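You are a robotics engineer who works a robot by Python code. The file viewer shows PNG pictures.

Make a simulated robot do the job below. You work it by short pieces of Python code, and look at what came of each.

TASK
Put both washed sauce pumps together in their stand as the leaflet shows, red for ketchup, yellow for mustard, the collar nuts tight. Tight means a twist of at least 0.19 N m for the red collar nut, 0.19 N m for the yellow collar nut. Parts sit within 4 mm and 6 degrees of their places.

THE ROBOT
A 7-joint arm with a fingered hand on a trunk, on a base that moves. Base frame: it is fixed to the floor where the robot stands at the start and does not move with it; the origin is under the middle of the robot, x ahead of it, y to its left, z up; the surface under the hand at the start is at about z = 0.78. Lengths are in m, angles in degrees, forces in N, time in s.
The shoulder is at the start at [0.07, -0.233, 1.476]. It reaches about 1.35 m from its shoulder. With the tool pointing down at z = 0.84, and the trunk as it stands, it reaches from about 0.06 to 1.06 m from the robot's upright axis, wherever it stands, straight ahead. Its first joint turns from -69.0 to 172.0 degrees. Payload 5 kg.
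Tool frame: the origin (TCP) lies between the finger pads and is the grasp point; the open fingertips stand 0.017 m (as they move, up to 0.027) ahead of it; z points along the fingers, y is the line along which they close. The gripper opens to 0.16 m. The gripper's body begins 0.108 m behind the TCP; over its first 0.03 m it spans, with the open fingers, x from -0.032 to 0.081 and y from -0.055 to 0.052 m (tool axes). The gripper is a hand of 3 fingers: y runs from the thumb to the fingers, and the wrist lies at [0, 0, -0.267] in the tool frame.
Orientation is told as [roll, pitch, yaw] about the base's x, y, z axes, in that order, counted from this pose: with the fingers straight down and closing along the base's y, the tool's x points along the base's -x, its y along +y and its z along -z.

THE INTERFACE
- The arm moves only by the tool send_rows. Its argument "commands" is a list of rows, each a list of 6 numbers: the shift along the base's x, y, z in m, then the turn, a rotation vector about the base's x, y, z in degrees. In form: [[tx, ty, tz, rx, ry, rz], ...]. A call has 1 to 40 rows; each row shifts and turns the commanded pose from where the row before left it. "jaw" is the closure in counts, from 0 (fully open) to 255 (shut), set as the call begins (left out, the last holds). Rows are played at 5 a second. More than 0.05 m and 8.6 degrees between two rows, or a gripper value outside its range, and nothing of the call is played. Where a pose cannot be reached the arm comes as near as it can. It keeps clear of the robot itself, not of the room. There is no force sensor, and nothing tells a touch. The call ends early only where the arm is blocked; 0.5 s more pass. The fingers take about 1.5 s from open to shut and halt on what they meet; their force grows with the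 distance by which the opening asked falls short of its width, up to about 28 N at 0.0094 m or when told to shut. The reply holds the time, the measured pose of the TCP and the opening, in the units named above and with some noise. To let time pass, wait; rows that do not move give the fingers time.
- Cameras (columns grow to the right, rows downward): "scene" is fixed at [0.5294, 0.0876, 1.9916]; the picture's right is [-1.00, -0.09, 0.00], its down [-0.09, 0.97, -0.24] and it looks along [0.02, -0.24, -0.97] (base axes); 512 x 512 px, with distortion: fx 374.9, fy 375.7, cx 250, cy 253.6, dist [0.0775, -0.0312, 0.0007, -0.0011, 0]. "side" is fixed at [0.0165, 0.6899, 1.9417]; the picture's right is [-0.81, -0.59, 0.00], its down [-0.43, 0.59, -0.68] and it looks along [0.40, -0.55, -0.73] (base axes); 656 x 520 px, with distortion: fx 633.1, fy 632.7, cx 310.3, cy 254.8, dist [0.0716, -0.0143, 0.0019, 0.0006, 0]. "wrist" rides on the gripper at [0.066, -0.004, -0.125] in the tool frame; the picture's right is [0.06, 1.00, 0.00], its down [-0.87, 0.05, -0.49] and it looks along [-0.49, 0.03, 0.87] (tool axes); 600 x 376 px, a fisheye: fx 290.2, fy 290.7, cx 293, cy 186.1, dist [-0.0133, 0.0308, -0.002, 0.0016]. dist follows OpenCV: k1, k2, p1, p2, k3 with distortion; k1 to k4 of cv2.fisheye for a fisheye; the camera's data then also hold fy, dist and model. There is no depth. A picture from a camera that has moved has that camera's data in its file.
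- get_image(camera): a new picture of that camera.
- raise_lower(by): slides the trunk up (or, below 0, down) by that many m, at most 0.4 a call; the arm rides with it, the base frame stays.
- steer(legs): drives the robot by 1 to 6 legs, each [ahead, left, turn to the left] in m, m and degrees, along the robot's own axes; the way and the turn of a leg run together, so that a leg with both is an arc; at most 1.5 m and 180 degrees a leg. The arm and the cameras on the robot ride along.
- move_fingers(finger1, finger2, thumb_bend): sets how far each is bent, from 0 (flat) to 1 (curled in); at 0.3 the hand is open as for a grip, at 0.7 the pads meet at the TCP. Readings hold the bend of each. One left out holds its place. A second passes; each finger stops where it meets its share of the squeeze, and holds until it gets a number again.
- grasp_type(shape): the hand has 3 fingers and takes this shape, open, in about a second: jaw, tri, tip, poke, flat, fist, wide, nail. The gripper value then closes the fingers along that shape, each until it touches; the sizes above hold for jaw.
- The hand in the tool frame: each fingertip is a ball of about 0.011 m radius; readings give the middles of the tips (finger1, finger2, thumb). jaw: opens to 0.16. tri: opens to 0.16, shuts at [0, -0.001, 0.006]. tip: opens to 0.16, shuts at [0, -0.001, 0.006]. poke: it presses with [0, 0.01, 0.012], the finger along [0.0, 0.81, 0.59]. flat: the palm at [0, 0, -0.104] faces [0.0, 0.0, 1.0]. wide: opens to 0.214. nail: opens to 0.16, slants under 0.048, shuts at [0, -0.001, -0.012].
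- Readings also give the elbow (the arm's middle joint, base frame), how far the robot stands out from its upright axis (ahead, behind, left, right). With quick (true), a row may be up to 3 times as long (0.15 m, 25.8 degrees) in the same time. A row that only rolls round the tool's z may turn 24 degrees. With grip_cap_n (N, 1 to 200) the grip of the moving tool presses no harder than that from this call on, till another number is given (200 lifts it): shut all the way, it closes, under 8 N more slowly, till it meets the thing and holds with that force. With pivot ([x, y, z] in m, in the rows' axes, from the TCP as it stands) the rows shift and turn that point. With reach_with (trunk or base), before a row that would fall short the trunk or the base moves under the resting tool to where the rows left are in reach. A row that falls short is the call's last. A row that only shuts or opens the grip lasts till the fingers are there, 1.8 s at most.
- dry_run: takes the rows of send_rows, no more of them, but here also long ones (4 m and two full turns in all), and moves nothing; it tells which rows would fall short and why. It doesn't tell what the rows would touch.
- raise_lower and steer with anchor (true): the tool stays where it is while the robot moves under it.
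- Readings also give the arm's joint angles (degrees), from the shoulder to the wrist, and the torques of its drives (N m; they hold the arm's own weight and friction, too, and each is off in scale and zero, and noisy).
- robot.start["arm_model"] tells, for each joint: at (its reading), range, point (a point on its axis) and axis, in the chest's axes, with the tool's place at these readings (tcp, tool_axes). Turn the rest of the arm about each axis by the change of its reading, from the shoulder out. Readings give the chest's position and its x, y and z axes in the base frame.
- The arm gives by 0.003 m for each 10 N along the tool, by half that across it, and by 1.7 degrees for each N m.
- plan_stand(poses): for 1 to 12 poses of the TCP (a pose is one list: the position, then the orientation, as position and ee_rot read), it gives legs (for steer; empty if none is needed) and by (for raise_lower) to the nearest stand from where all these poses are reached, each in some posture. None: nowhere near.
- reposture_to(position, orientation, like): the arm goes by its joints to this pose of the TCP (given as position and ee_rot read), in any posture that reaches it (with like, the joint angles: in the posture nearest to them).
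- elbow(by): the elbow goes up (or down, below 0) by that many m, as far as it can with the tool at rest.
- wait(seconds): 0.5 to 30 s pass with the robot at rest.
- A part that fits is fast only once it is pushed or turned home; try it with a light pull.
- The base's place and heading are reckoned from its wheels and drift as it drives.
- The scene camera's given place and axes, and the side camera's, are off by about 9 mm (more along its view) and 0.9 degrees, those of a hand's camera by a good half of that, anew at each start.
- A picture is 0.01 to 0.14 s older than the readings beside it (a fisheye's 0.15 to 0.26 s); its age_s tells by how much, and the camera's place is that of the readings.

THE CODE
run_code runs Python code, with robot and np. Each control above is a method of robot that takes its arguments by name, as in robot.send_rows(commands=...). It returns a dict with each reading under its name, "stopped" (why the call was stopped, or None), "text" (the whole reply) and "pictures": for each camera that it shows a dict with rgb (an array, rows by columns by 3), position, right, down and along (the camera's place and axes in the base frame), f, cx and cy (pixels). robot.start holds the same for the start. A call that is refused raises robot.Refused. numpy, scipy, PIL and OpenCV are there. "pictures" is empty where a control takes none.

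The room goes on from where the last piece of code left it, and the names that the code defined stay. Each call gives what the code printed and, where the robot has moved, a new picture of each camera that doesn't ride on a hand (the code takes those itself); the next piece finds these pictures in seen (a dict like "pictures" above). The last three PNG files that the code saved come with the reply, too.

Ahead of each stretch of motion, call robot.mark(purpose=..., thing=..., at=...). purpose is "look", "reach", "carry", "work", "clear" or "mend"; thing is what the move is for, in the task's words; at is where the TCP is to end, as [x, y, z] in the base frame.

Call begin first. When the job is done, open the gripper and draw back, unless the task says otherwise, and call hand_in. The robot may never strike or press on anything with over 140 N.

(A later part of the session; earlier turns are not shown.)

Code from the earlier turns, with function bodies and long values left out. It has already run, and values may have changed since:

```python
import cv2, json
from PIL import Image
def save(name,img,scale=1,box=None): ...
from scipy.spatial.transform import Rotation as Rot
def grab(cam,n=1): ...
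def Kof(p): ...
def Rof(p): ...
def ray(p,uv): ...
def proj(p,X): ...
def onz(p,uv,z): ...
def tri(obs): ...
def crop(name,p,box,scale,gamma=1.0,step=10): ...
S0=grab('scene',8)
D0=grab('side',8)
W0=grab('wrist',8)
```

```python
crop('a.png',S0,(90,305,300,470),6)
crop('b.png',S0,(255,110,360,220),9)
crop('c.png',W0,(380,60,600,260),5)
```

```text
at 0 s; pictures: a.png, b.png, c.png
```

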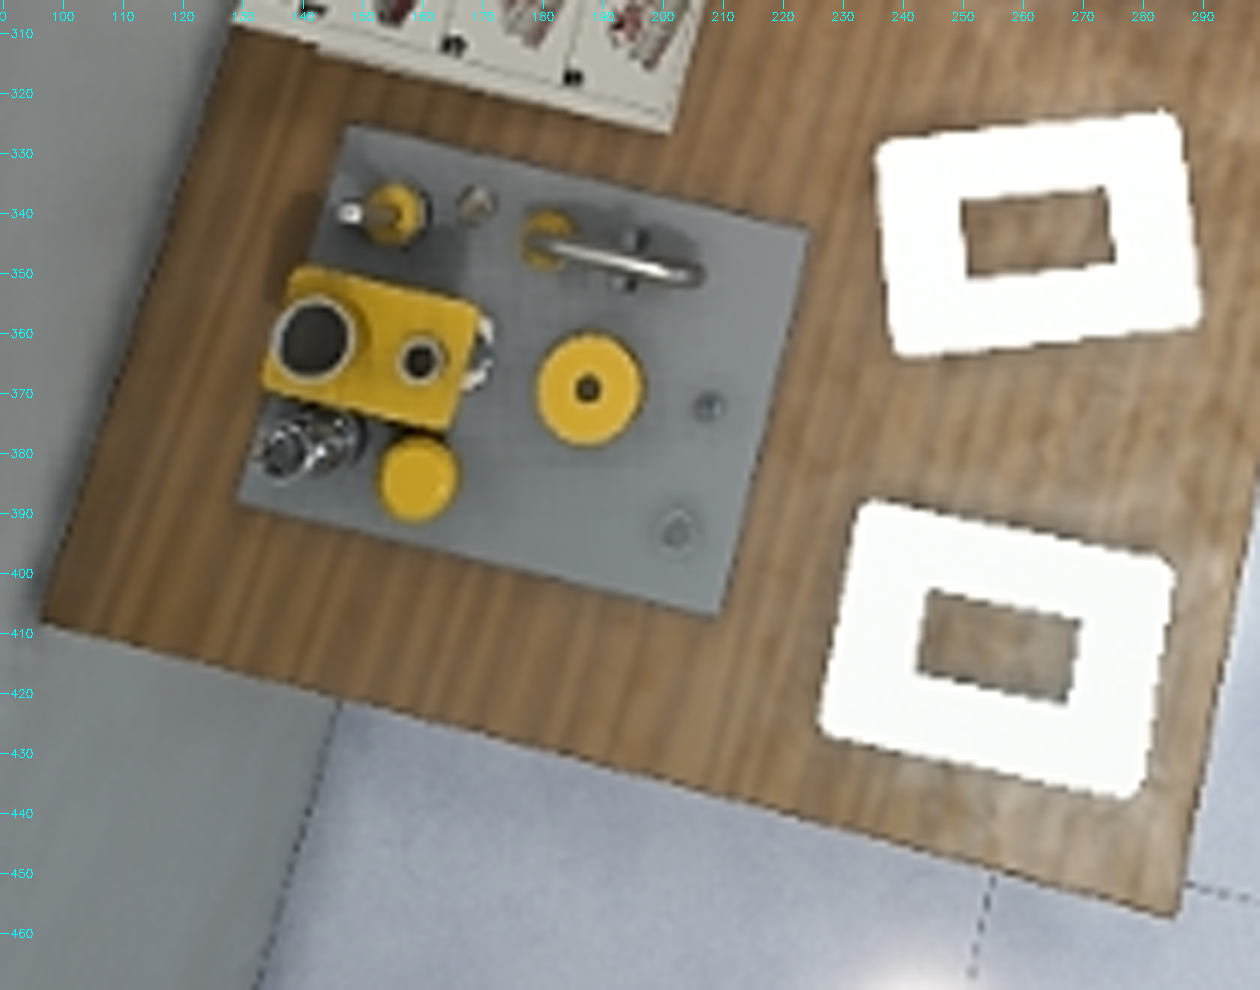

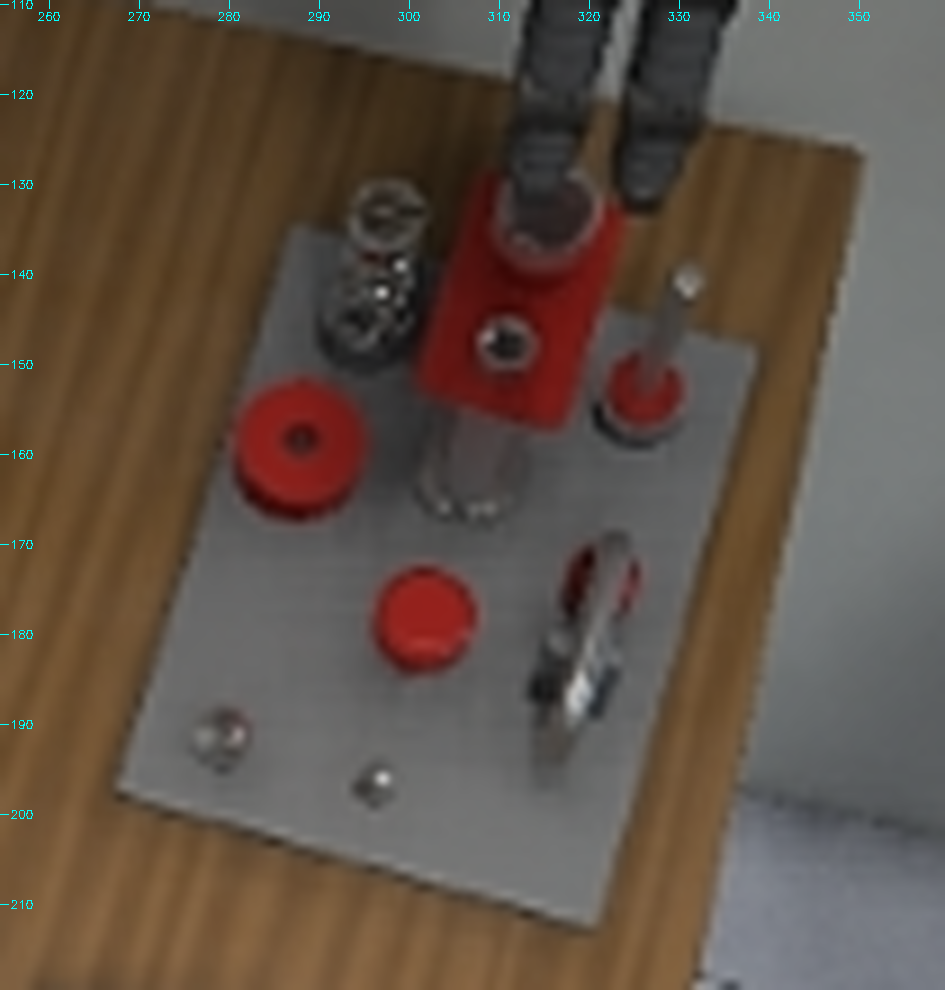

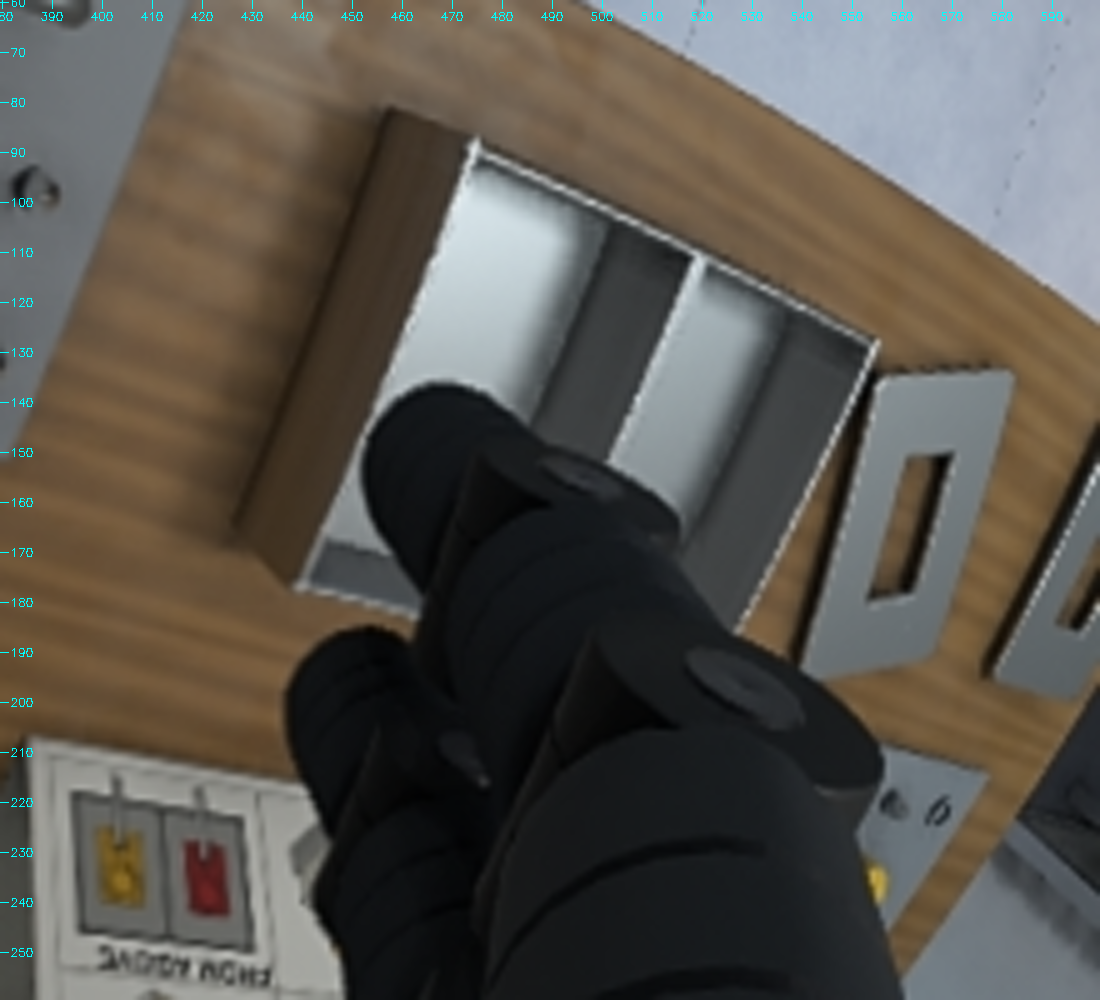

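```python
from scipy.optimize import least_squares
V={'S0':S0,'D0':D0,'W0':W0}
KIND={'S0':'scene','D0':'side','W0':'wrist'}
OBS=[]
def ob(view,org,sc,d):
    for n,(X,Y) in d.items():
        OBS.append((view,n,np.array([org[0]+X/sc-.5,org[1]+Y/sc-.5])))
ob('D0',(300,215),7,dict(st_FL=(497,695),st_FR=(955,305),st_BR=(575,60),st_BL=(117,413)))
ob('S0',(215,205),8,dict(st_BR=(360,123),st_FR=(767,214),st_FL=(651,777),st_BL=(224,681)))
ob('W0',(380,60),5,dict(st_FR=(474,139),st_FL=(879,341),st_BR=(294,588),lf_BR=(27,736),yt_FL=(990,773)))
ob('D0',(395,145),8,dict(rt_BL=(95,587),rt_FL=(553,908),r_nut=(475,379),r_knob=(514,542),r_pis=(939,309),r_out=(699,240),r_bar=(801,139)))
ob('S0',(255,110),9,dict(rt_BL=(117,791),rt_FL=(598,926),rt_FR=(759,348),rt_BR=(292,224),r_nut=(301,439),r_knob=(425,615),r_pis=(687,281),r_out=(507,344),r_bar=(547,212)))
ob('W0',(230,0),6,dict(rt_BL=(912,912),rt_FL=(1143,306),rt_BR=(74,682),r_nut=(454,692),r_knob=(759,535),r_pis=(346,174),r_out=(548,520),r_bar=(317,465)))
ob('D0',(110,240),7,dict(yt_BL=(89,502),yt_FL=(572,964),yt_FR=(1039,595),yt_BR=(553,185),y_nut=(613,577),y_knob=(328,540),y_pis=(490,120),y_out=(451,258),y_bar=(351,147),lf_BL=(933,400),y_ring=(599,828),y_bigball=(633,333),y_smallball=(750,698)))
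ob('S0',(90,305),6,dict(yt_BL=(236,500),yt_FL=(718,615),yt_FR=(810,231),yt_BR=(348,124),y_nut=(588,388),y_knob=(417,480),y_pis=(349,213),y_out=(421,360),y_bar=(314,338),lf_BL=(671,134),y_ring=(678,533),y_bigball=(477,205),y_smallball=(709,405),
   L1a=(961,199),L1b=(1106,186),L1c=(1116,263),L1d=(967,279),L2a=(928,589),L2b=(1083,619),L2c=(1068,704),L2d=(915,672)))
ob('D0',(185,305),6,dict(L1a=(633,172),L1b=(823,244),L1c=(780,325),L1d=(588,247),L2a=(305,536),L2b=(466,671),L2c=(382,750),L2d=(225,610)))
ob('D0',(305,75),7,dict(T1a=(243,366),T1b=(483,334),T1c=(597,561),T1d=(345,601),T2a=(481,184),T2b=(638,89),T2c=(911,240),T2d=(754,338),lf_TR=(126,176)))
ob('S0',(170,70),8,dict(T1a=(109,632),T1b=(281,478),T1c=(530,711),T1d=(358,873),T2a=(173,277),T2b=(247,78),T2c=(579,153),T2d=(512,360),lf_TR=(39,702)))
ob('W0',(165,185),5,dict(T1a=(735,598),T1b=(551,487),T1c=(859,263),T1d=(1035,405),T2a=(330,564),T2b=(92,507),T2c=(89,226),T2d=(373,292)))
ob('D0',(170,90),5,dict(lf_BR=(963,587),lf_TL=(85,455)))
ob('S0',(90,70),4,dict(lf_BR=(573,540),lf_TL=(155,955)))
CAL={'scene':np.zeros(6),'side':np.zeros(6),'wrist':np.zeros(6)}
def corr(p,kind=None,c=None):
    if c is None:
        if kind is None: kind='wrist' if p['model']=='fisheye' else ('scene' if p['rgb'].shape[1]==512 else 'side')
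        c=CAL[kind]
    R=Rof(p); q=dict(p); q['position']=p['position']+R@c[:3]; R2=R@Rot.from_rotvec(c[3:]).as_matrix()
    q['right'],q['down'],q['along']=R2.T; return q
PTS={}
def bundle(extra=None,verbose=True):
    names=sorted({n for v,n,uv in OBS if sum(1 for o in OBS if o[1]==n)>1})
    X0=np.array([tri([(corr(V[v]),uv) for v,m,uv in OBS if m==n])[0] for n in names])
    ks=['scene','side','wrist']; idx={n:i for i,n in enumerate(names)}
    byv={}
    for v,n,uv in OBS:
        if n in idx: byv.setdefault(v,[]).append((idx[n],uv))
    def f(x):
        r=[];X=x[18:].reshape(-1,3)
        for v,l in byv.items():
            c=x[6*ks.index(KIND[v]):][:6]
            r.append((proj(corr(V[v],c=c),X[[i for i,_ in l]])-np.array([u for _,u in l])).ravel()/0.4)
        r.append(x[:12]/np.tile([.006,.006,.01,.01,.01,.01],2)); r.append(x[12:18]/np.array([.003,.003,.005,.006,.006,.006]))
        if extra: r.append(extra({n:X[i] for n,i in idx.items()},x))
        return np.concatenate(r)
    s=least_squares(f,np.r_[np.concatenate([CAL[k] for k in ks]),X0.ravel()],loss='soft_l1',x_scale=0.001)
    for i,k in enumerate(ks): CAL[k]=s.x[6*i:6*i+6]
    for n,i in idx.items(): PTS[n]=s.x[18:].reshape(-1,3)[i]
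    if verbose:
        print('rms',np.sqrt(np.mean(s.fun**2)))
        for k in ks: print(k,np.round(CAL[k][:3]*1000,1),np.round(np.degrees(CAL[k][3:]),2))
        for v,n,uv in OBS:
            if n in idx:
                e=proj(corr(V[v]),PTS[n])[0]-uv
                if np.hypot(*e)>0.9: print('  big',v,n,e.round(1))
np.set_printoptions(precision=4,suppress=True,linewidth=160)
def ex(P,x):
    r=[]
    for g in (['rt_BL','rt_FL','rt_BR','yt_BL','yt_FL','yt_FR','yt_BR'],['st_FL','st_FR','st_BR','st_BL'],['T1a','T1b','T1c','T1d','T2a','T2b','T2c','T2d']):
        z=np.array([P[n][2] for n in g]); r+=list((z-z.mean())/0.001)
    r.append((P['rt_BL'][2]-0.783)/0.006)
    return np.array(r)
bundle(ex)
for n,x in PTS.items(): print(n,x)
```

```text
rms 0.40461863928815867
scene [5.1 0.  3.3] [-0.33 -0.24  0.15]
side [-3.6  1.9 -1.7] [-0.7   0.04 -0.06]
wrist [-0.7  0.4  1.1] [ 0.14 -0.2  -0.18]
L1a [0.5339 0.064  0.7894]
L1b [0.4587 0.0501 0.7921]
L1c [0.4507 0.0876 0.7931]
L1d [0.5259 0.1022 0.7933]
L2a [0.5323 0.2498 0.7911]
L2b [0.4556 0.2566 0.7926]
L2c [0.4598 0.2946 0.7933]
L2d [0.5349 0.2871 0.7927]
T1a [ 0.8    -0.5077  0.8889]
T1b [ 0.7373 -0.5815  0.8888]
T1c [ 0.6255 -0.4864  0.889 ]
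T1d [ 0.6883 -0.4123  0.8888]
T2a [ 0.7926 -0.6675  0.8891]
T2b [ 0.7745 -0.7629  0.8891]
T2c [ 0.6309 -0.7378  0.8886]
T2d [ 0.6487 -0.6421  0.8887]
lf_BL [0.6881 0.0441 0.7836]
lf_BR [ 0.6304 -0.3738  0.7838]
lf_TL [0.8362 0.0233 1.0486]
lf_TR [ 0.7794 -0.3939  1.0463]
r_bar [ 0.3823 -0.5818  0.9188]
r_knob [ 0.4051 -0.4745  0.8154]
r_nut [ 0.4554 -0.5471  0.8056]
r_out [ 0.392  -0.5368  0.9048]
r_pis [ 0.3259 -0.5807  0.8794]
rt_BL [ 0.5147 -0.4065  0.7857]
rt_BR [ 0.4634 -0.6498  0.7854]
rt_FL [ 0.3307 -0.3679  0.7856]
st_BL [ 0.567  -0.0777  0.8355]
st_BR [ 0.5333 -0.3078  0.8348]
st_FL [ 0.4033 -0.0548  0.8356]
st_FR [ 0.369  -0.283   0.8357]
y_bar [0.8179 0.151  0.9205]
y_bigball [0.7808 0.0879 0.7949]
y_knob [0.7849 0.2181 0.8181]
y_nut [0.7102 0.1706 0.8062]
y_out [0.772  0.1576 0.9059]
y_pis [0.8213 0.0959 0.8815]
y_ring [0.6584 0.235  0.7907]
y_smallball [0.6505 0.1744 0.7953]
yt_BL [0.8803 0.2384 0.7855]
yt_BR [0.8549 0.0515 0.7858]
yt_FL [0.6345 0.2721 0.7856]
yt_FR [0.6088 0.086  0.7855]
at 0 s; pictures: none, as the robot has not moved
```

```python
S=corr(S0);D=corr(D0);W=corr(W0)
crop('a.png',D0,(340,0,560,200),5,gamma=0.7)
crop('b.png',S0,(150,0,400,160),4,gamma=0.7)
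crop('c.png',W0,(0,0,300,376),3,gamma=0.6,step=20)
print('table corners',onz(S,[[286,457],[350,126.5],[96,408]],0.782))
print('table back edge',onz(W,[[240,270],[275,275],[360,286]],0.782), 'right edge', onz(W,[[208,5],[189,190]],0.782))
r=robot.dry_run(commands=[[0.307,-0.138,-0.15,0,0,-10],[0,0,-0.11,0,0,0]])
print(r)
```

```text
table corners [[ 0.3991  0.3825  0.782 ]
 [ 0.2432 -0.7003  0.782 ]
 [ 0.967   0.3006  0.782 ]]
table back edge [[ 0.8243 -0.6655  0.782 ]
 [ 0.833  -0.5846  0.782 ]
 [ 0.8646 -0.3771  0.782 ]] right edge [[ 0.2852 -0.7083  0.782 ]
 [ 0.618  -0.7579  0.782 ]]
{'stopped': None, 'text': 'would fall short: row 2 (row 2: joint 1 at its end (1 is at the shoulder); short by 0.029 m and 0.0 degrees; another posture of the arm reaches the last pose; with reach_with the robot looks for a place from which the rows are in reach)\nfingertips at the last pose, as now bent (base frame): [[0.711, -0.611, 0.857], [0.74, -0.616, 0.857], [0.694, -0.793, 0.859]]', 'would fall short': 'row 2 (row 2: joint 1 at its end (1 is at the shoulder); short by 0.029 m and 0.0 degrees; another posture of the arm reaches the last pose; with reach_with the robot looks for a place from which the rows are in reach)', 'fingertips at the last pose, as now bent (base frame)': [[0.711, -0.611, 0.857], [0.74, -0.616, 0.857], [0.694, -0.793, 0.859]], 'pictures': {}}
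at 0 s; pictures: scene, side, a.png, b.png, c.png
```

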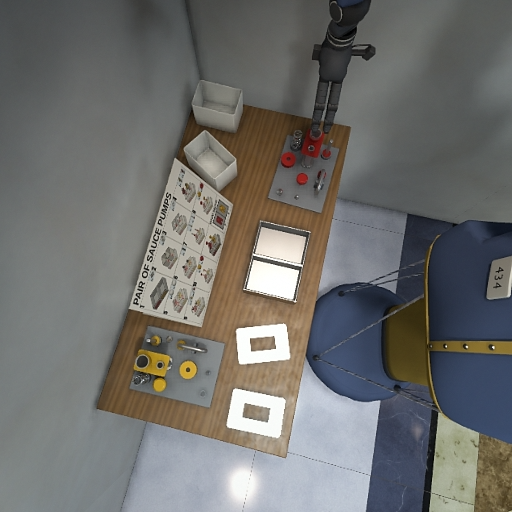

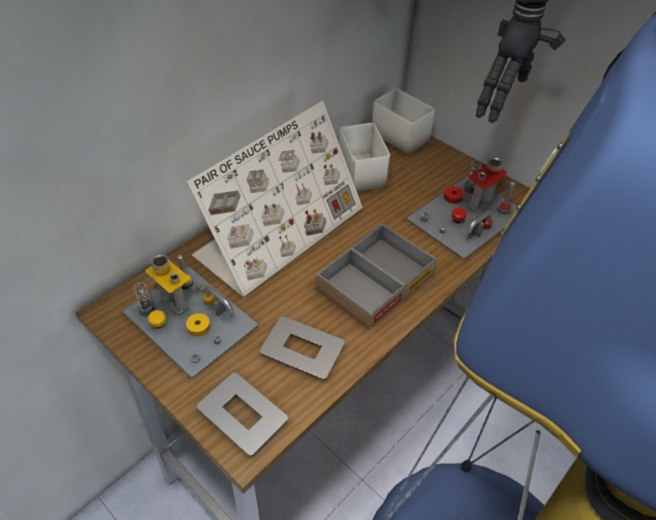

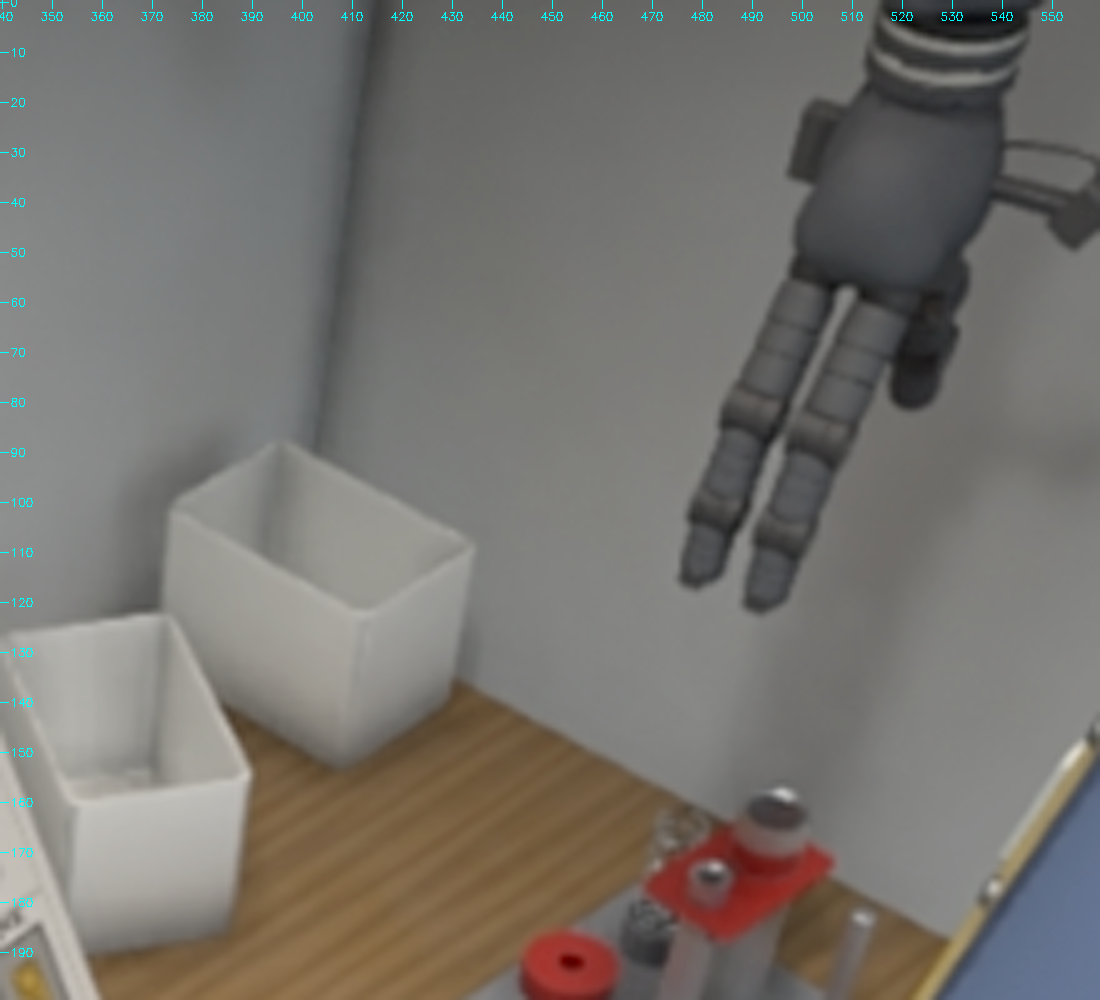

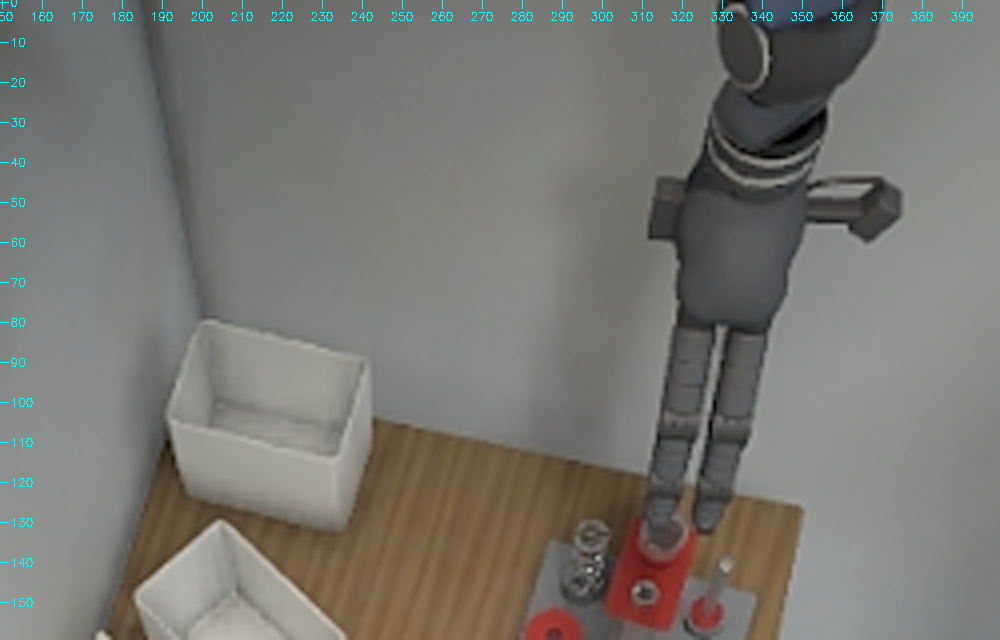

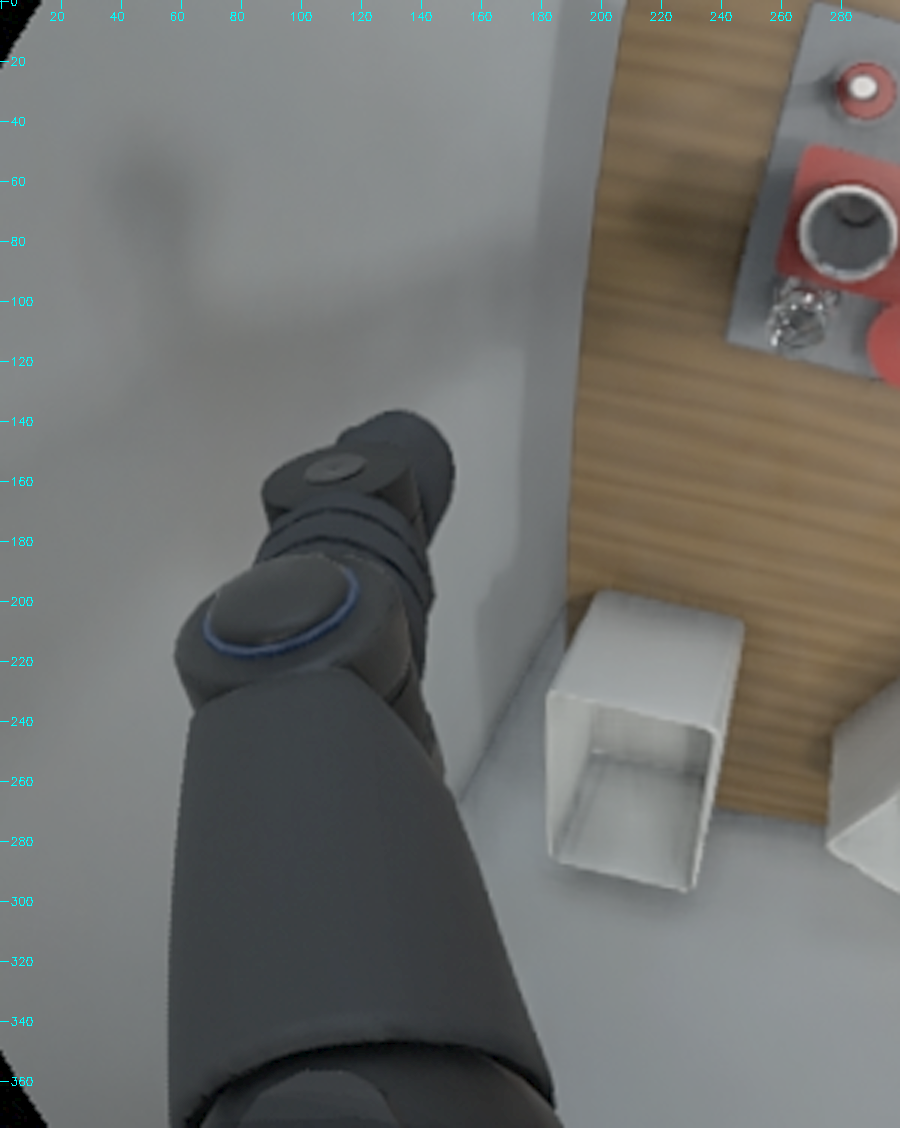

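```python
def vline(obs):
    A=[];b=[]
    for p,uv in obs:
        d=ray(p,uv)[0]; n=np.array([-d[1],d[0]]);n/=np.linalg.norm(n);A.append(n);b.append(n@p['position'][:2])
    return np.linalg.lstsq(np.array(A),np.array(b),rcond=None)[0]
print('room corner',vline([(S,(199.5,72)),(S,(188,10)),(D,(403,88)),(D,(410,30)),(W,(156,263)),(W,(186,204))]))
AM=robot.start['arm_model']
def fk(q,chest=None,axes=None):
    chest=np.array(robot.start['chest position'] if chest is None else chest); A=np.array(robot.start['chest axes'] if axes is None else axes).T
    R=np.eye(3);t=np.zeros(3);pts=[];ax=[]
    for i in range(7):
        a=np.array(AM['axis'][i]);a/=np.linalg.norm(a);p=np.array(AM['point'][i])
        pts.append(chest+A@(R@p+t)); ax.append(A@R@a)
        Ri=Rot.from_rotvec(a*np.radians(q[i]-AM['at'][i])).as_matrix()
        t=R@(p-Ri@p)+t; R=R@Ri
    return chest+A@(R@np.array(AM['tcp'])+t), A@R@np.array(AM['tool_axes']).T, np.array(pts), np.array(ax)
print(fk(robot.start['joint angles']))
targets={'T2':[0.7117,-0.7026,0.865,-10],'T1':[0.713,-0.497,0.865,50],'bayL':[0.476,-0.125,0.865,-8],'L2':[0.495,0.272,0.795,-5],'ypis':[0.821,0.096,0.86,-8],'yspr':[0.83,0.21,0.85,-8],'rpis':[0.326,-0.58,0.86,-10],'rball':[0.42,-0.415,0.80,-10]}
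p0=np.array(robot.start['position'])
for k,t in targets.items():
    d=np.array(t[:3])-p0
    r=robot.dry_run(commands=[[d[0],d[1],-0.1,0,0,t[3]],[0,0,d[2]+0.1,0,0,0]])
    print(k,r['would fall short'])
print(robot.plan_stand(poses=[[*t[:3],0,0,t[3]] for t in targets.values()])['text'])
```

```text
room corner [ 0.7992 -0.8594]
(array([ 0.402 , -0.5601,  1.1272]), array([[-1.    ,  0.0001,  0.0011],
       [ 0.0001,  1.    , -0.0049],
       [-0.0011, -0.0049, -1.    ]]), array([[ 0.0703, -0.1462,  1.4755],
       [ 0.0703, -0.2342,  1.4755],
       [ 0.0877, -0.3611,  1.585 ],
       [ 0.1593, -0.6686,  1.8222],
       [ 0.3953, -0.5515,  1.4877],
       [ 0.4017, -0.5588,  1.394 ],
       [ 0.4018, -0.5591,  1.339 ]]), array([[ 0.    , -1.    ,  0.    ],
       [-0.9877,  0.    ,  0.1565],
       [ 0.1028, -0.7536,  0.6493],
       [ 0.5506,  0.5868,  0.5938],
       [ 0.6708, -0.7344,  0.1035],
       [ 0.7385,  0.6743, -0.0025],
       [ 0.0011, -0.0049, -1.    ]]))
T2 row 2 (row 2: joint 1 at its end (1 is at the shoulder); short by 0.027 m and 0.0 degrees; another posture of the arm reaches the last pose; with reach_with the robot looks for a place from which the rows are in reach)
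T1 row 2 (row 2: joint 1, 2 at its end (1 is at the shoulder); short by 0.021 m and 0.0 degrees; another posture of the arm reaches the last pose; with reach_with the robot looks for a place from which the rows are in reach)
bayL row 1, 2 (row 1: joint 1, 2 at its end (1 is at the shoulder); short by 0.054 m and 1.0 degrees; another posture of the arm reaches the last pose; with reach_with the robot looks for a place from which the rows are in reach)
L2 row 1, 2 (row 1: joint 2, 4 at its end (1 is at the shoulder); short by 0.697 m and 4.0 degrees; another posture of the arm reaches the last pose; with reach_with the robot looks for a place from which the rows are in reach)
ypis row 1, 2 (row 1: joint 1, 2 at its end (1 is at the shoulder); short by 0.321 m and 3.0 degrees; another posture of the arm reaches the last pose; with reach_with the robot looks for a place from which the rows are in reach)
yspr row 1, 2 (row 1: joint 1, 2 at its end (1 is at the shoulder); short by 0.426 m and 4.0 degrees; another posture of the arm reaches the last pose; with reach_with the robot looks for a place from which the rows are in reach)
Traceback (most recent call last):
  File "code8", line 24, in <module>
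    print(k,r['would fall short'])
            ~^^^^^^^^^^^^^^^^^^^^
KeyError: 'would fall short'
at 0 s; pictures: scene, side
```

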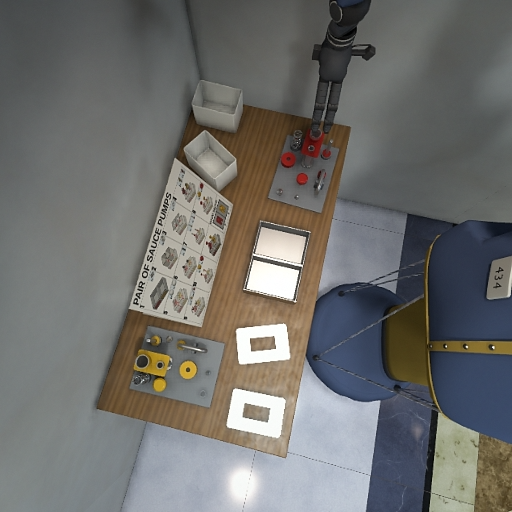

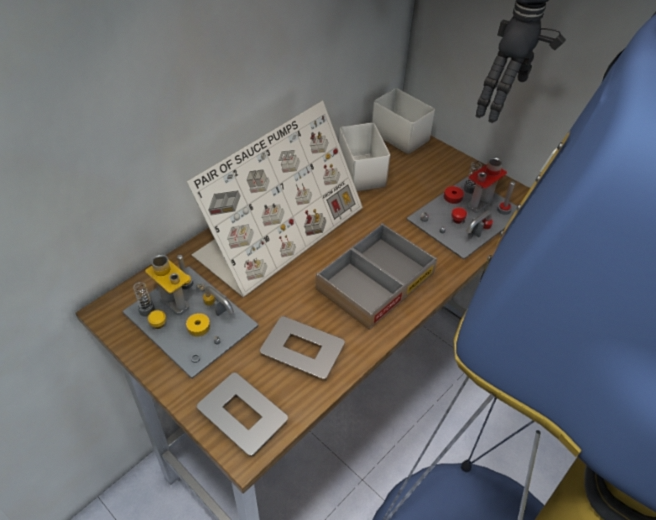

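```python
crop('a.png',S0,(310,170,512,290),5,gamma=0.8)
crop('b.png',S0,(90,390,260,512),5,gamma=0.8)
print(onz(S,[[340,199.5],[405,212],[440,219]],0.0), onz(S,[[146,424],[125,505]],0.0))
RNG=np.array(AM['range'])
def Rtool(yaw,pitch=0,roll=0):
    return Rot.from_euler('xyz',[roll,pitch,yaw],degrees=True).as_matrix()@np.diag([-1,1,-1.])
def ik(p,R,q0,chest=None,wc=0.002,qref=None):
    qref=RNG.mean(1) if qref is None else qref
    def f(q):
        P,Rr,_,_=fk(q,chest); return np.r_[(P-p)*10,Rot.from_matrix(Rr@R.T).as_rotvec()*3,wc*(q-qref)/(RNG[:,1]-RNG[:,0])*2]
    s=least_squares(f,np.clip(q0,RNG[:,0]+.1,RNG[:,1]-.1),bounds=(RNG[:,0],RNG[:,1]),x_scale=30)
    return s.x,np.linalg.norm(s.fun[:6])
rng=np.random.default_rng(0)
for k,t in targets.items():
    sols=[]
    for i in range(14):
        q,e=ik(np.array(t[:3]),Rtool(t[3]),rng.uniform(RNG[:,0],RNG[:,1]),wc=0.02)
        if e<0.005 and not any(np.abs(q-s).max()<10 for s in sols): sols.append(q)
    print(k)
    for q in sols: print('   ',q.round(0),'elbow',fk(q)[2][3].round(2))
```

```text
[[ 0.1008 -0.7514  0.    ]
 [-0.2564 -0.707   0.    ]
 [-0.4429 -0.6818  0.    ]] [[ 1.0015  0.4915  0.    ]
 [ 1.0391  0.8293 -0.    ]]
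T2
    [  24.   15.   36.   82.   -8. -110. -110.] elbow [ 0.31 -0.4   1.  ]
    [102.  20. 147.  80.  30.  20.  84.] elbow [ 0.59 -0.45  1.55]
    [ 57.  65. -71.  73. -75.  -9.  14.] elbow [ 0.3  -0.73  1.34]
T1
    [103.   1. 147.  96.  32.   9.  36.] elbow [ 0.62 -0.26  1.57]
    [  17.    5.   24.   97.   -5. -114. -159.] elbow [ 0.27 -0.3   0.95]
    [ 64.  60. -83.  90. -75. -13. -22.] elbow [ 0.36 -0.7   1.34]
bayL
    [  78.   35. -113.  126.  -71.  -26.   97.] elbow [ 0.54 -0.53  1.36]
L2
    [  71.   -8. -110.   90.  -73.  -19.  103.] elbow [ 0.59 -0.13  1.28]
    [   8.   -9.  -50.   96.    3. -108.  -37.] elbow [ 0.18 -0.12  0.94]
ypis
    [  77.    6. -100.   67.  -74.   -8.   69.] elbow [ 0.62 -0.26  1.34]
yspr
    [  33.  -18.  -24.   65.   -6. -102.  -47.] elbow [ 0.38 -0.05  1.05]
    [ 74.  -7. -97.  51. -76.  -9.  65.] elbow [ 0.6  -0.13  1.32]
rpis
    [110.  32. 147. 126.  22. -17.  53.] elbow [ 0.52 -0.55  1.6 ]
    [ 11.  96. -58. 126. -47. -20.  34.] elbow [ 0.09 -0.8   1.5 ]
    [161.  81. 147. 126. -40. -19.  36.] elbow [ 0.12 -0.79  1.53]
    [-52.  73.  24. 125. -71. -25.  29.] elbow [-0.03 -0.77  1.35]
rball
    [ 37.  72. -75. 123. -66. -32.  52.] elbow [ 0.21 -0.76  1.31]
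    [ 93.  -5. 147. 124.  37. -25.  85.] elbow [ 0.63 -0.21  1.47]
    [ -16.    1.   18.  125.   16. -111. -113.] elbow [-0.05 -0.25  0.93]
at 0 s; pictures: a.png, b.png
```

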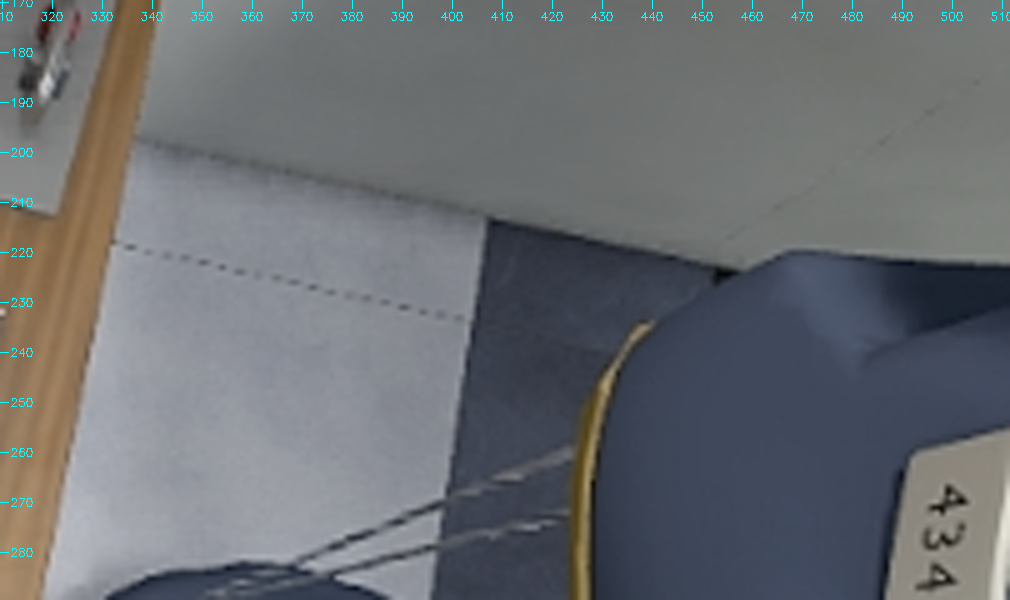

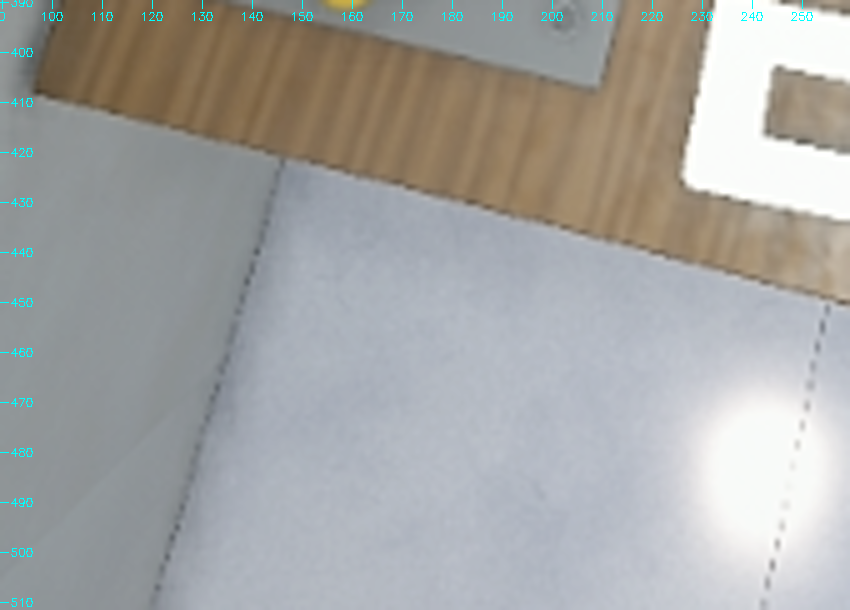

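```python
def wall_d(P): return (P[...,1]-(-0.7514-0.15*(P[...,0]-0.1)))/np.hypot(1,.15)
def bwall_d(P): return ((0.799+0.15*(P[...,1]+0.859))-P[...,0])/np.hypot(1,.15)
def jac(q,chest=None):
    P,R,pts,ax=fk(q,chest); return P,R,pts,np.r_[np.cross(ax,P-pts).T,ax.T]
def ikq(p,R,q,chest=None,it=30):
    q=np.array(q,float)
    for i in range(it):
        P,Rr,pts,J=jac(q,chest); e=np.r_[p-P,Rot.from_matrix(R@Rr.T).as_rotvec()]
        if np.linalg.norm(e)<1e-5: break
        dq=J.T@np.linalg.solve(J@J.T+1e-5*np.eye(6),e); dq*=min(1,0.3/np.abs(dq).max()); q+=np.degrees(dq)
    return q,np.linalg.norm(e)
def selfmotion(p,R,q0,chest=None,step=10,n=70):
    q,e=ikq(p,R,q0,chest,100); out=[];prev=None
    for i in range(n):
        P,Rr,pts,J=jac(q,chest); nv=np.linalg.svd(J)[2][-1]
        if prev is not None and nv@prev<0: nv=-nv
        prev=nv; qq=(q+180)%360-180
        marg=np.minimum(qq-RNG[:,0],RNG[:,1]-qq)[:6].min()
        out.append((qq,pts[3],marg,wall_d(pts[3])))
        q,e=ikq(p,R,q+nv*step,chest)
    return out
q_start=np.array(robot.start['joint angles'])
for k,t in [('start',[*p0,0]),('rpis',targets['rpis']),('T2',targets['T2']),('bayL',[0.46,-0.24,1.05,-8])]:
    print(k)
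    for qq,el,m,wd in selfmotion(np.array(t[:3]),Rtool(t[3]),q_start if k=='start' else [60,60,-90,110,-70,-20,50],step=20,n=40):
        if m>-10: print('  ',qq.round(0),el.round(2),'marg %.0f wall %.2f'%(m,wd))
```

```text
start
   [ -9. 131. -27. 136. -37.   6.  42.] [ 0.16 -0.67  1.82] marg 8 wall 0.09
   [ -1. 120. -25. 135. -51.   5.  40.] [ 0.11 -0.73  1.74] marg 9 wall 0.03
   [ 10. 111. -26. 135. -65.   4.  39.] [ 0.07 -0.76  1.66] marg 9 wall -0.02
   [ 22. 104. -32. 135. -75.   3.  39.] [ 0.06 -0.78  1.59] marg 9 wall -0.04
   [ 37. 100. -42. 135. -81.   2.  39.] [ 0.05 -0.79  1.55] marg 3 wall -0.05
   [ 52.  98. -55. 135. -85.   2.  38.] [ 0.05 -0.79  1.52] marg -1 wall -0.05
   [ 67.  97. -68. 135. -88.   1.  38.] [ 0.05 -0.8   1.5 ] marg -4 wall -0.05
   [ 81.  96. -81. 134. -90.   1.  38.] [ 0.05 -0.8   1.49] marg -6 wall -0.05
   [ 96.  96. -94. 134. -92.   1.  38.] [ 0.05 -0.8   1.47] marg -8 wall -0.05
   [ 111.   97. -108.  134.  -94.    1.   38.] [ 0.05 -0.8   1.45] marg -10 wall -0.05
   [-24. 150. -35. 136.  -8.   7.  44.] [ 0.29 -0.54  1.9 ] marg -3 wall 0.24
   [-17. 140. -30. 136. -23.   7.  43.] [ 0.22 -0.61  1.87] marg 7 wall 0.16
   [ -9. 130. -27. 136. -38.   6.  42.] [ 0.16 -0.68  1.81] marg 8 wall 0.08
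   [ -0. 120. -25. 135. -52.   5.  40.] [ 0.1  -0.73  1.74] marg 9 wall 0.02
   [ 10. 110. -26. 135. -65.   4.  39.] [ 0.07 -0.77  1.66] marg 9 wall -0.02
   [ 23. 104. -33. 135. -75.   3.  39.] [ 0.06 -0.79  1.59] marg 9 wall -0.04
   [ 38. 100. -43. 135. -81.   2.  39.] [ 0.05 -0.79  1.55] marg 3 wall -0.05
   [ 53.  98. -56. 135. -85.   2.  38.] [ 0.05 -0.79  1.52] marg -1 wall -0.05
   [ 68.  97. -69. 135. -88.   1.  38.] [ 0.05 -0.8   1.5 ] marg -4 wall -0.05
rpis
   [ 51.  95. -94. 126. -51. -21.  33.] [ 0.06 -0.8   1.48] marg 18 wall -0.05
   [  65.   95. -108.  126.  -52.  -21.   33.] [ 0.05 -0.8   1.47] marg 18 wall -0.05
   [  80.   96. -121.  126.  -54.  -22.   33.] [ 0.04 -0.8   1.46] marg 18 wall -0.05
   [  95.   97. -134.  125.  -56.  -22.   32.] [ 0.03 -0.79  1.45] marg 13 wall -0.05
   [ 110.  100. -146.  125.  -60.  -23.   31.] [ 0.01 -0.79  1.42] marg 1 wall -0.05
   [ 124.  105. -155.  125.  -68.  -25.   30.] [-0.02 -0.78  1.38] marg -8 wall -0.05
   [ 144.  124. -156.  124.  -92.  -31.   27.] [-0.08 -0.71  1.21] marg -9 wall 0.01
   [-72. 150. -34. 126.  25. -18.  53.] [ 0.53 -0.53  1.59] marg -6 wall 0.28
   [-64. 140. -29. 127.  12. -17.  50.] [ 0.46 -0.61  1.63] marg 2 wall 0.19
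   [-57. 129. -24. 127.  -2. -16.  46.] [ 0.38 -0.68  1.63] marg 9 wall 0.11
   [-49. 118. -22. 127. -16. -17.  42.] [ 0.28 -0.73  1.62] marg 17 wall 0.04
   [-38. 108. -22. 126. -29. -18.  39.] [ 0.2  -0.77  1.58] marg 18 wall -0.01
   [-26. 102. -28. 126. -37. -19.  36.] [ 0.14 -0.79  1.55] marg 18 wall -0.03
   [-11.  98. -39. 126. -43. -20.  35.] [ 0.11 -0.79  1.52] marg 18 wall -0.04
   [  4.  96. -51. 126. -45. -20.  34.] [ 0.09 -0.8   1.51] marg 18 wall -0.05
   [ 19.  95. -65. 126. -47. -20.  34.] [ 0.08 -0.8   1.5 ] marg 18 wall -0.05
   [ 33.  95. -78. 126. -49. -21.  34.] [ 0.07 -0.8   1.49] marg 18 wall -0.05
   [ 48.  95. -92. 126. -50. -21.  33.] [ 0.06 -0.8   1.48] marg 18 wall -0.05
   [  62.   95. -105.  126.  -52.  -21.   33.] [ 0.06 -0.8   1.47] marg 18 wall -0.05
   [  77.   95. -119.  126.  -54.  -22.   33.] [ 0.05 -0.8   1.46] marg 18 wall -0.05
   [  92.   97. -132.  125.  -56.  -22.   32.] [ 0.03 -0.8   1.45] marg 15 wall -0.05
   [ 107.   99. -144.  125.  -59.  -23.   31.] [ 0.02 -0.79  1.43] marg 3 wall -0.05
   [ 121.  104. -154.  125.  -66.  -24.   30.] [-0.01 -0.78  1.39] marg -7 wall -0.05
T2
   [ 67.  66. -87.  74. -70.  -4.  17.] [ 0.31 -0.73  1.37] marg 14 wall 0.05
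   [ 57.  65. -72.  73. -75.  -9.  14.] [ 0.3  -0.73  1.34] marg 9 wall 0.05
   [ 48.  63. -56.  71. -80. -15.  12.] [ 0.29 -0.72  1.3 ] marg 4 wall 0.06
   [ 41.  60. -41.  70. -85. -22.   9.] [ 0.29 -0.71  1.26] marg -1 wall 0.07
   [ 35.  55. -26.  68. -92. -31.   7.] [ 0.29 -0.69  1.22] marg -8 wall 0.09
   [ 63.   3.  79.  68.  91. -30. 121.] [ 0.57 -0.3   1.23] marg -7 wall 0.51
   [ 70.   3.  91.  71.  83. -19. 118.] [ 0.6  -0.3   1.28] marg 1 wall 0.52
   [ 77.   4. 103.  73.  75.  -9. 113.] [ 0.61 -0.31  1.34] marg 9 wall 0.52
   [ 84.   6. 115.  75.  65.   0. 108.] [ 0.62 -0.33  1.4 ] marg 19 wall 0.50
   [ 91.   9. 126.  77.  55.   8. 101.] [ 0.62 -0.36  1.46] marg 21 wall 0.47
   [ 97.  14. 136.  79.  44.  15.  93.] [ 0.61 -0.4   1.51] marg 11 wall 0.43
   [102.  20. 146.  80.  31.  19.  85.] [ 0.59 -0.44  1.55] marg 1 wall 0.38
   [106.  26. 156.  81.  18.  22.  76.] [ 0.56 -0.49  1.58] marg -9 wall 0.33
   [ 103.   57. -150.   79.  -43.   15.   35.] [ 0.39 -0.69  1.51] marg -3 wall 0.10
   [  96.   61. -135.   78.  -51.   11.   29.] [ 0.37 -0.71  1.48] marg 12 wall 0.08
   [  88.   64. -120.   76.  -58.    6.   25.] [ 0.35 -0.72  1.44] marg 26 wall 0.06
   [  78.   65. -105.   75.  -64.    2.   21.] [ 0.33 -0.73  1.41] marg 20 wall 0.06
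   [ 68.  66. -90.  74. -69.  -3.  18.] [ 0.32 -0.73  1.38] marg 15 wall 0.05
   [ 59.  65. -74.  73. -74.  -8.  15.] [ 0.3  -0.73  1.35] marg 10 wall 0.05
   [ 50.  64. -58.  72. -79. -14.  12.] [ 0.3  -0.72  1.31] marg 5 wall 0.06
   [ 42.  61. -43.  70. -85. -21.   9.] [ 0.29 -0.71  1.27] marg -1 wall 0.07
bayL
   [ 76.  53. -84. 142. -93.  -9.  97.] [ 0.43 -0.66  1.39] marg -9 wall 0.14
   [ 87.  53. -98. 142. -85.  -9.  97.] [ 0.44 -0.66  1.45] marg -1 wall 0.14
   [  98.   51. -112.  142.  -76.   -9.   97.] [ 0.45 -0.65  1.52] marg 2 wall 0.15
   [ 108.   48. -126.  142.  -67.   -9.   97.] [ 0.46 -0.63  1.58] marg 2 wall 0.17
   [ 117.   42. -139.  142.  -56.   -9.   97.] [ 0.47 -0.59  1.65] marg 2 wall 0.21
   [ 124.   34. -150.  142.  -44.   -9.   97.] [ 0.48 -0.54  1.72] marg -3 wall 0.27
   [126. -29. 154. 142.  38.  -9.  97.] [0.49 0.02 1.74] marg -7 wall 0.82
   [ 86.  53. -97. 142. -86.  -9.  97.] [ 0.43 -0.66  1.45] marg -2 wall 0.14
   [  97.   52. -111.  142.  -77.   -9.   97.] [ 0.44 -0.65  1.51] marg 2 wall 0.15
   [ 108.   48. -125.  142.  -67.   -9.   97.] [ 0.46 -0.63  1.58] marg 2 wall 0.17
   [ 117.   43. -138.  142.  -57.   -9.   97.] [ 0.47 -0.6   1.64] marg 2 wall 0.21
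   [ 124.   35. -149.  142.  -45.   -9.   97.] [ 0.48 -0.54  1.71] marg -2 wall 0.27
at 0 s; pictures: none, as the robot has not moved
```

```python
import time
AX=np.array(AM['axis']);AX/=np.linalg.norm(AX,axis=1,keepdims=True);PT=np.array(AM['point']);AT=np.array(AM['at'])
KX=np.array([[[0,-a[2],a[1]],[a[2],0,-a[0]],[-a[1],a[0],0]] for a in AX]);KX2=KX@KX
TCP0=np.array(AM['tcp']);TA0=np.array(AM['tool_axes']).T
def fkb(Q):
    N=len(Q);R=np.tile(np.eye(3),(N,1,1));t=np.zeros((N,3));pts=np.zeros((N,7,3));ax=np.zeros((N,7,3))
    for i in range(7):
        pts[:,i]=R@PT[i]+t; ax[:,i]=R@AX[i]; a=np.radians(Q[:,i]-AT[i])[:,None,None]
        Ri=np.eye(3)+np.sin(a)*KX[i]+(1-np.cos(a))*KX2[i]
        t=np.einsum('nij,nj->ni',R,PT[i]-Ri@PT[i])+t;R=R@Ri
    return R@TCP0+t,R@TA0,pts,ax
def ik_q3(Pc,q3):
    # tool down, joint 3 fixed; solve joints 1,2,4,5,6
    N=len(Pc);Q=np.tile([75.,25,0,100,-60,-10,0],(N,1));Q[:,2]=q3;js=[0,1,3,4,5]
    for it in range(25):
        P,R,pts,ax=fkb(Q);z=R[:,:,2]
        e=np.c_[Pc-P,0.3*(-z[:,:2])]
        J=np.concatenate([np.cross(ax,P[:,None]-pts),0.3*np.cross(ax,z[:,None])[:,:,:2]],2).transpose(0,2,1)[:,:,js]
        dq=np.linalg.solve(J.transpose(0,2,1)@J+1e-4*np.eye(5),(J.transpose(0,2,1)@e[:,:,None]))[:,:,0]
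        dq*=np.minimum(1,0.35/np.abs(dq).max(1))[:,None];Q[:,js]+=np.degrees(dq)
    return Q,pts[:,3],np.linalg.norm(e,axis=1)+(z[:,2]>0)
TG=np.array([[.7117,-.7026,.865],[.7117,-.7026,1.0],[.713,-.497,.865],[.46,-.24,.87],[.46,-.24,1.12],[.476,-.125,1.12],[.495,.272,.795],[.495,.075,.795],[.495,.075,1.0],[.83,.21,.83],[.82,.096,.80],[.80,.15,1.08],[.326,-.58,.85],[.326,-.58,1.05],[.42,-.61,.85],[.42,-.415,.80],[.39,-.55,1.08]])
res=[];t0=time.time()
q3s=np.arange(-140,-60,10.)
for bx in [-.15,-.08,0,.05]:
  for by in [.1,.2,.3]:
    for hd in [-40,-25,-10,0]:
      for dz in [-.08,0,.06]:
        Rz=Rot.from_euler('z',hd,degrees=True).as_matrix();c=np.array([bx,by,0])+Rz@np.array([.0034,-.009,1.475+dz])
        Pc=np.repeat((TG-c)@Rz,len(q3s),0);Q,el,e=ik_q3(Pc,np.tile(q3s,len(TG)))
        el=el@Rz.T+c
        m=np.minimum(Q-RNG[:,0],RNG[:,1]-Q)[:,:6];m[:,3]=np.minimum(Q[:,3]-20,144-Q[:,3]);m=m.min(1);m[e>.002]=-50
        m=np.minimum(m,(wall_d(el)-.12)*200).reshape(len(TG),-1)
        res.append((m.max(1).min(),m.min(0).max(),bx,by,hd,dz,q3s[m.min(0).argmax()],m.max(1).argmin()))
res.sort(reverse=True)
for r in res[:20]: print(np.round(r,2))
print(time.time()-t0)
```

```text
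[   4.42    2.94    0.      0.2     0.      0.06 -110.      5.  ]
[   3.1     3.1     0.05    0.2   -10.      0.06 -120.     16.  ]
[   2.91  -50.      0.05    0.3     0.      0.06 -140.      5.  ]
[   2.72  -14.43   -0.08    0.2     0.      0.   -130.     16.  ]
[   2.58   -1.04    0.05    0.2   -25.     -0.08 -120.     12.  ]
[   2.21   -4.      0.      0.2     0.      0.   -100.      5.  ]
[   2.09    1.46    0.05    0.2   -25.      0.   -120.     13.  ]
[   2.04   -2.97    0.05    0.2   -25.      0.06 -140.     13.  ]
[   1.84  -10.72    0.      0.2   -25.     -0.08 -140.     12.  ]
[   1.69    1.69    0.      0.2   -10.      0.06 -140.     16.  ]
[   0.93   -2.46    0.05    0.2   -10.      0.   -100.      5.  ]
[  -1.15   -1.27    0.      0.2   -10.      0.   -110.     16.  ]
[  -1.3   -24.23    0.05    0.3   -10.      0.   -140.      0.  ]
[  -1.5    -1.64    0.05    0.2     0.      0.06 -110.      5.  ]
[ -3.86 -13.2    0.     0.2    0.    -0.08 -90.    16.  ]
[  -3.89   -4.77    0.05    0.2     0.      0.   -100.      5.  ]
[  -4.22  -13.73    0.05    0.3     0.      0.   -110.      4.  ]
[ -5.3  -14.57   0.05   0.2    0.    -0.08 -90.     5.  ]
[  -8.47  -16.15   -0.08    0.2     0.     -0.08 -110.     16.  ]
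[  -8.84  -12.79    0.05    0.2   -10.     -0.08 -100.     16.  ]
4.840483665466309
at 0 s; pictures: none, as the robot has not moved
```

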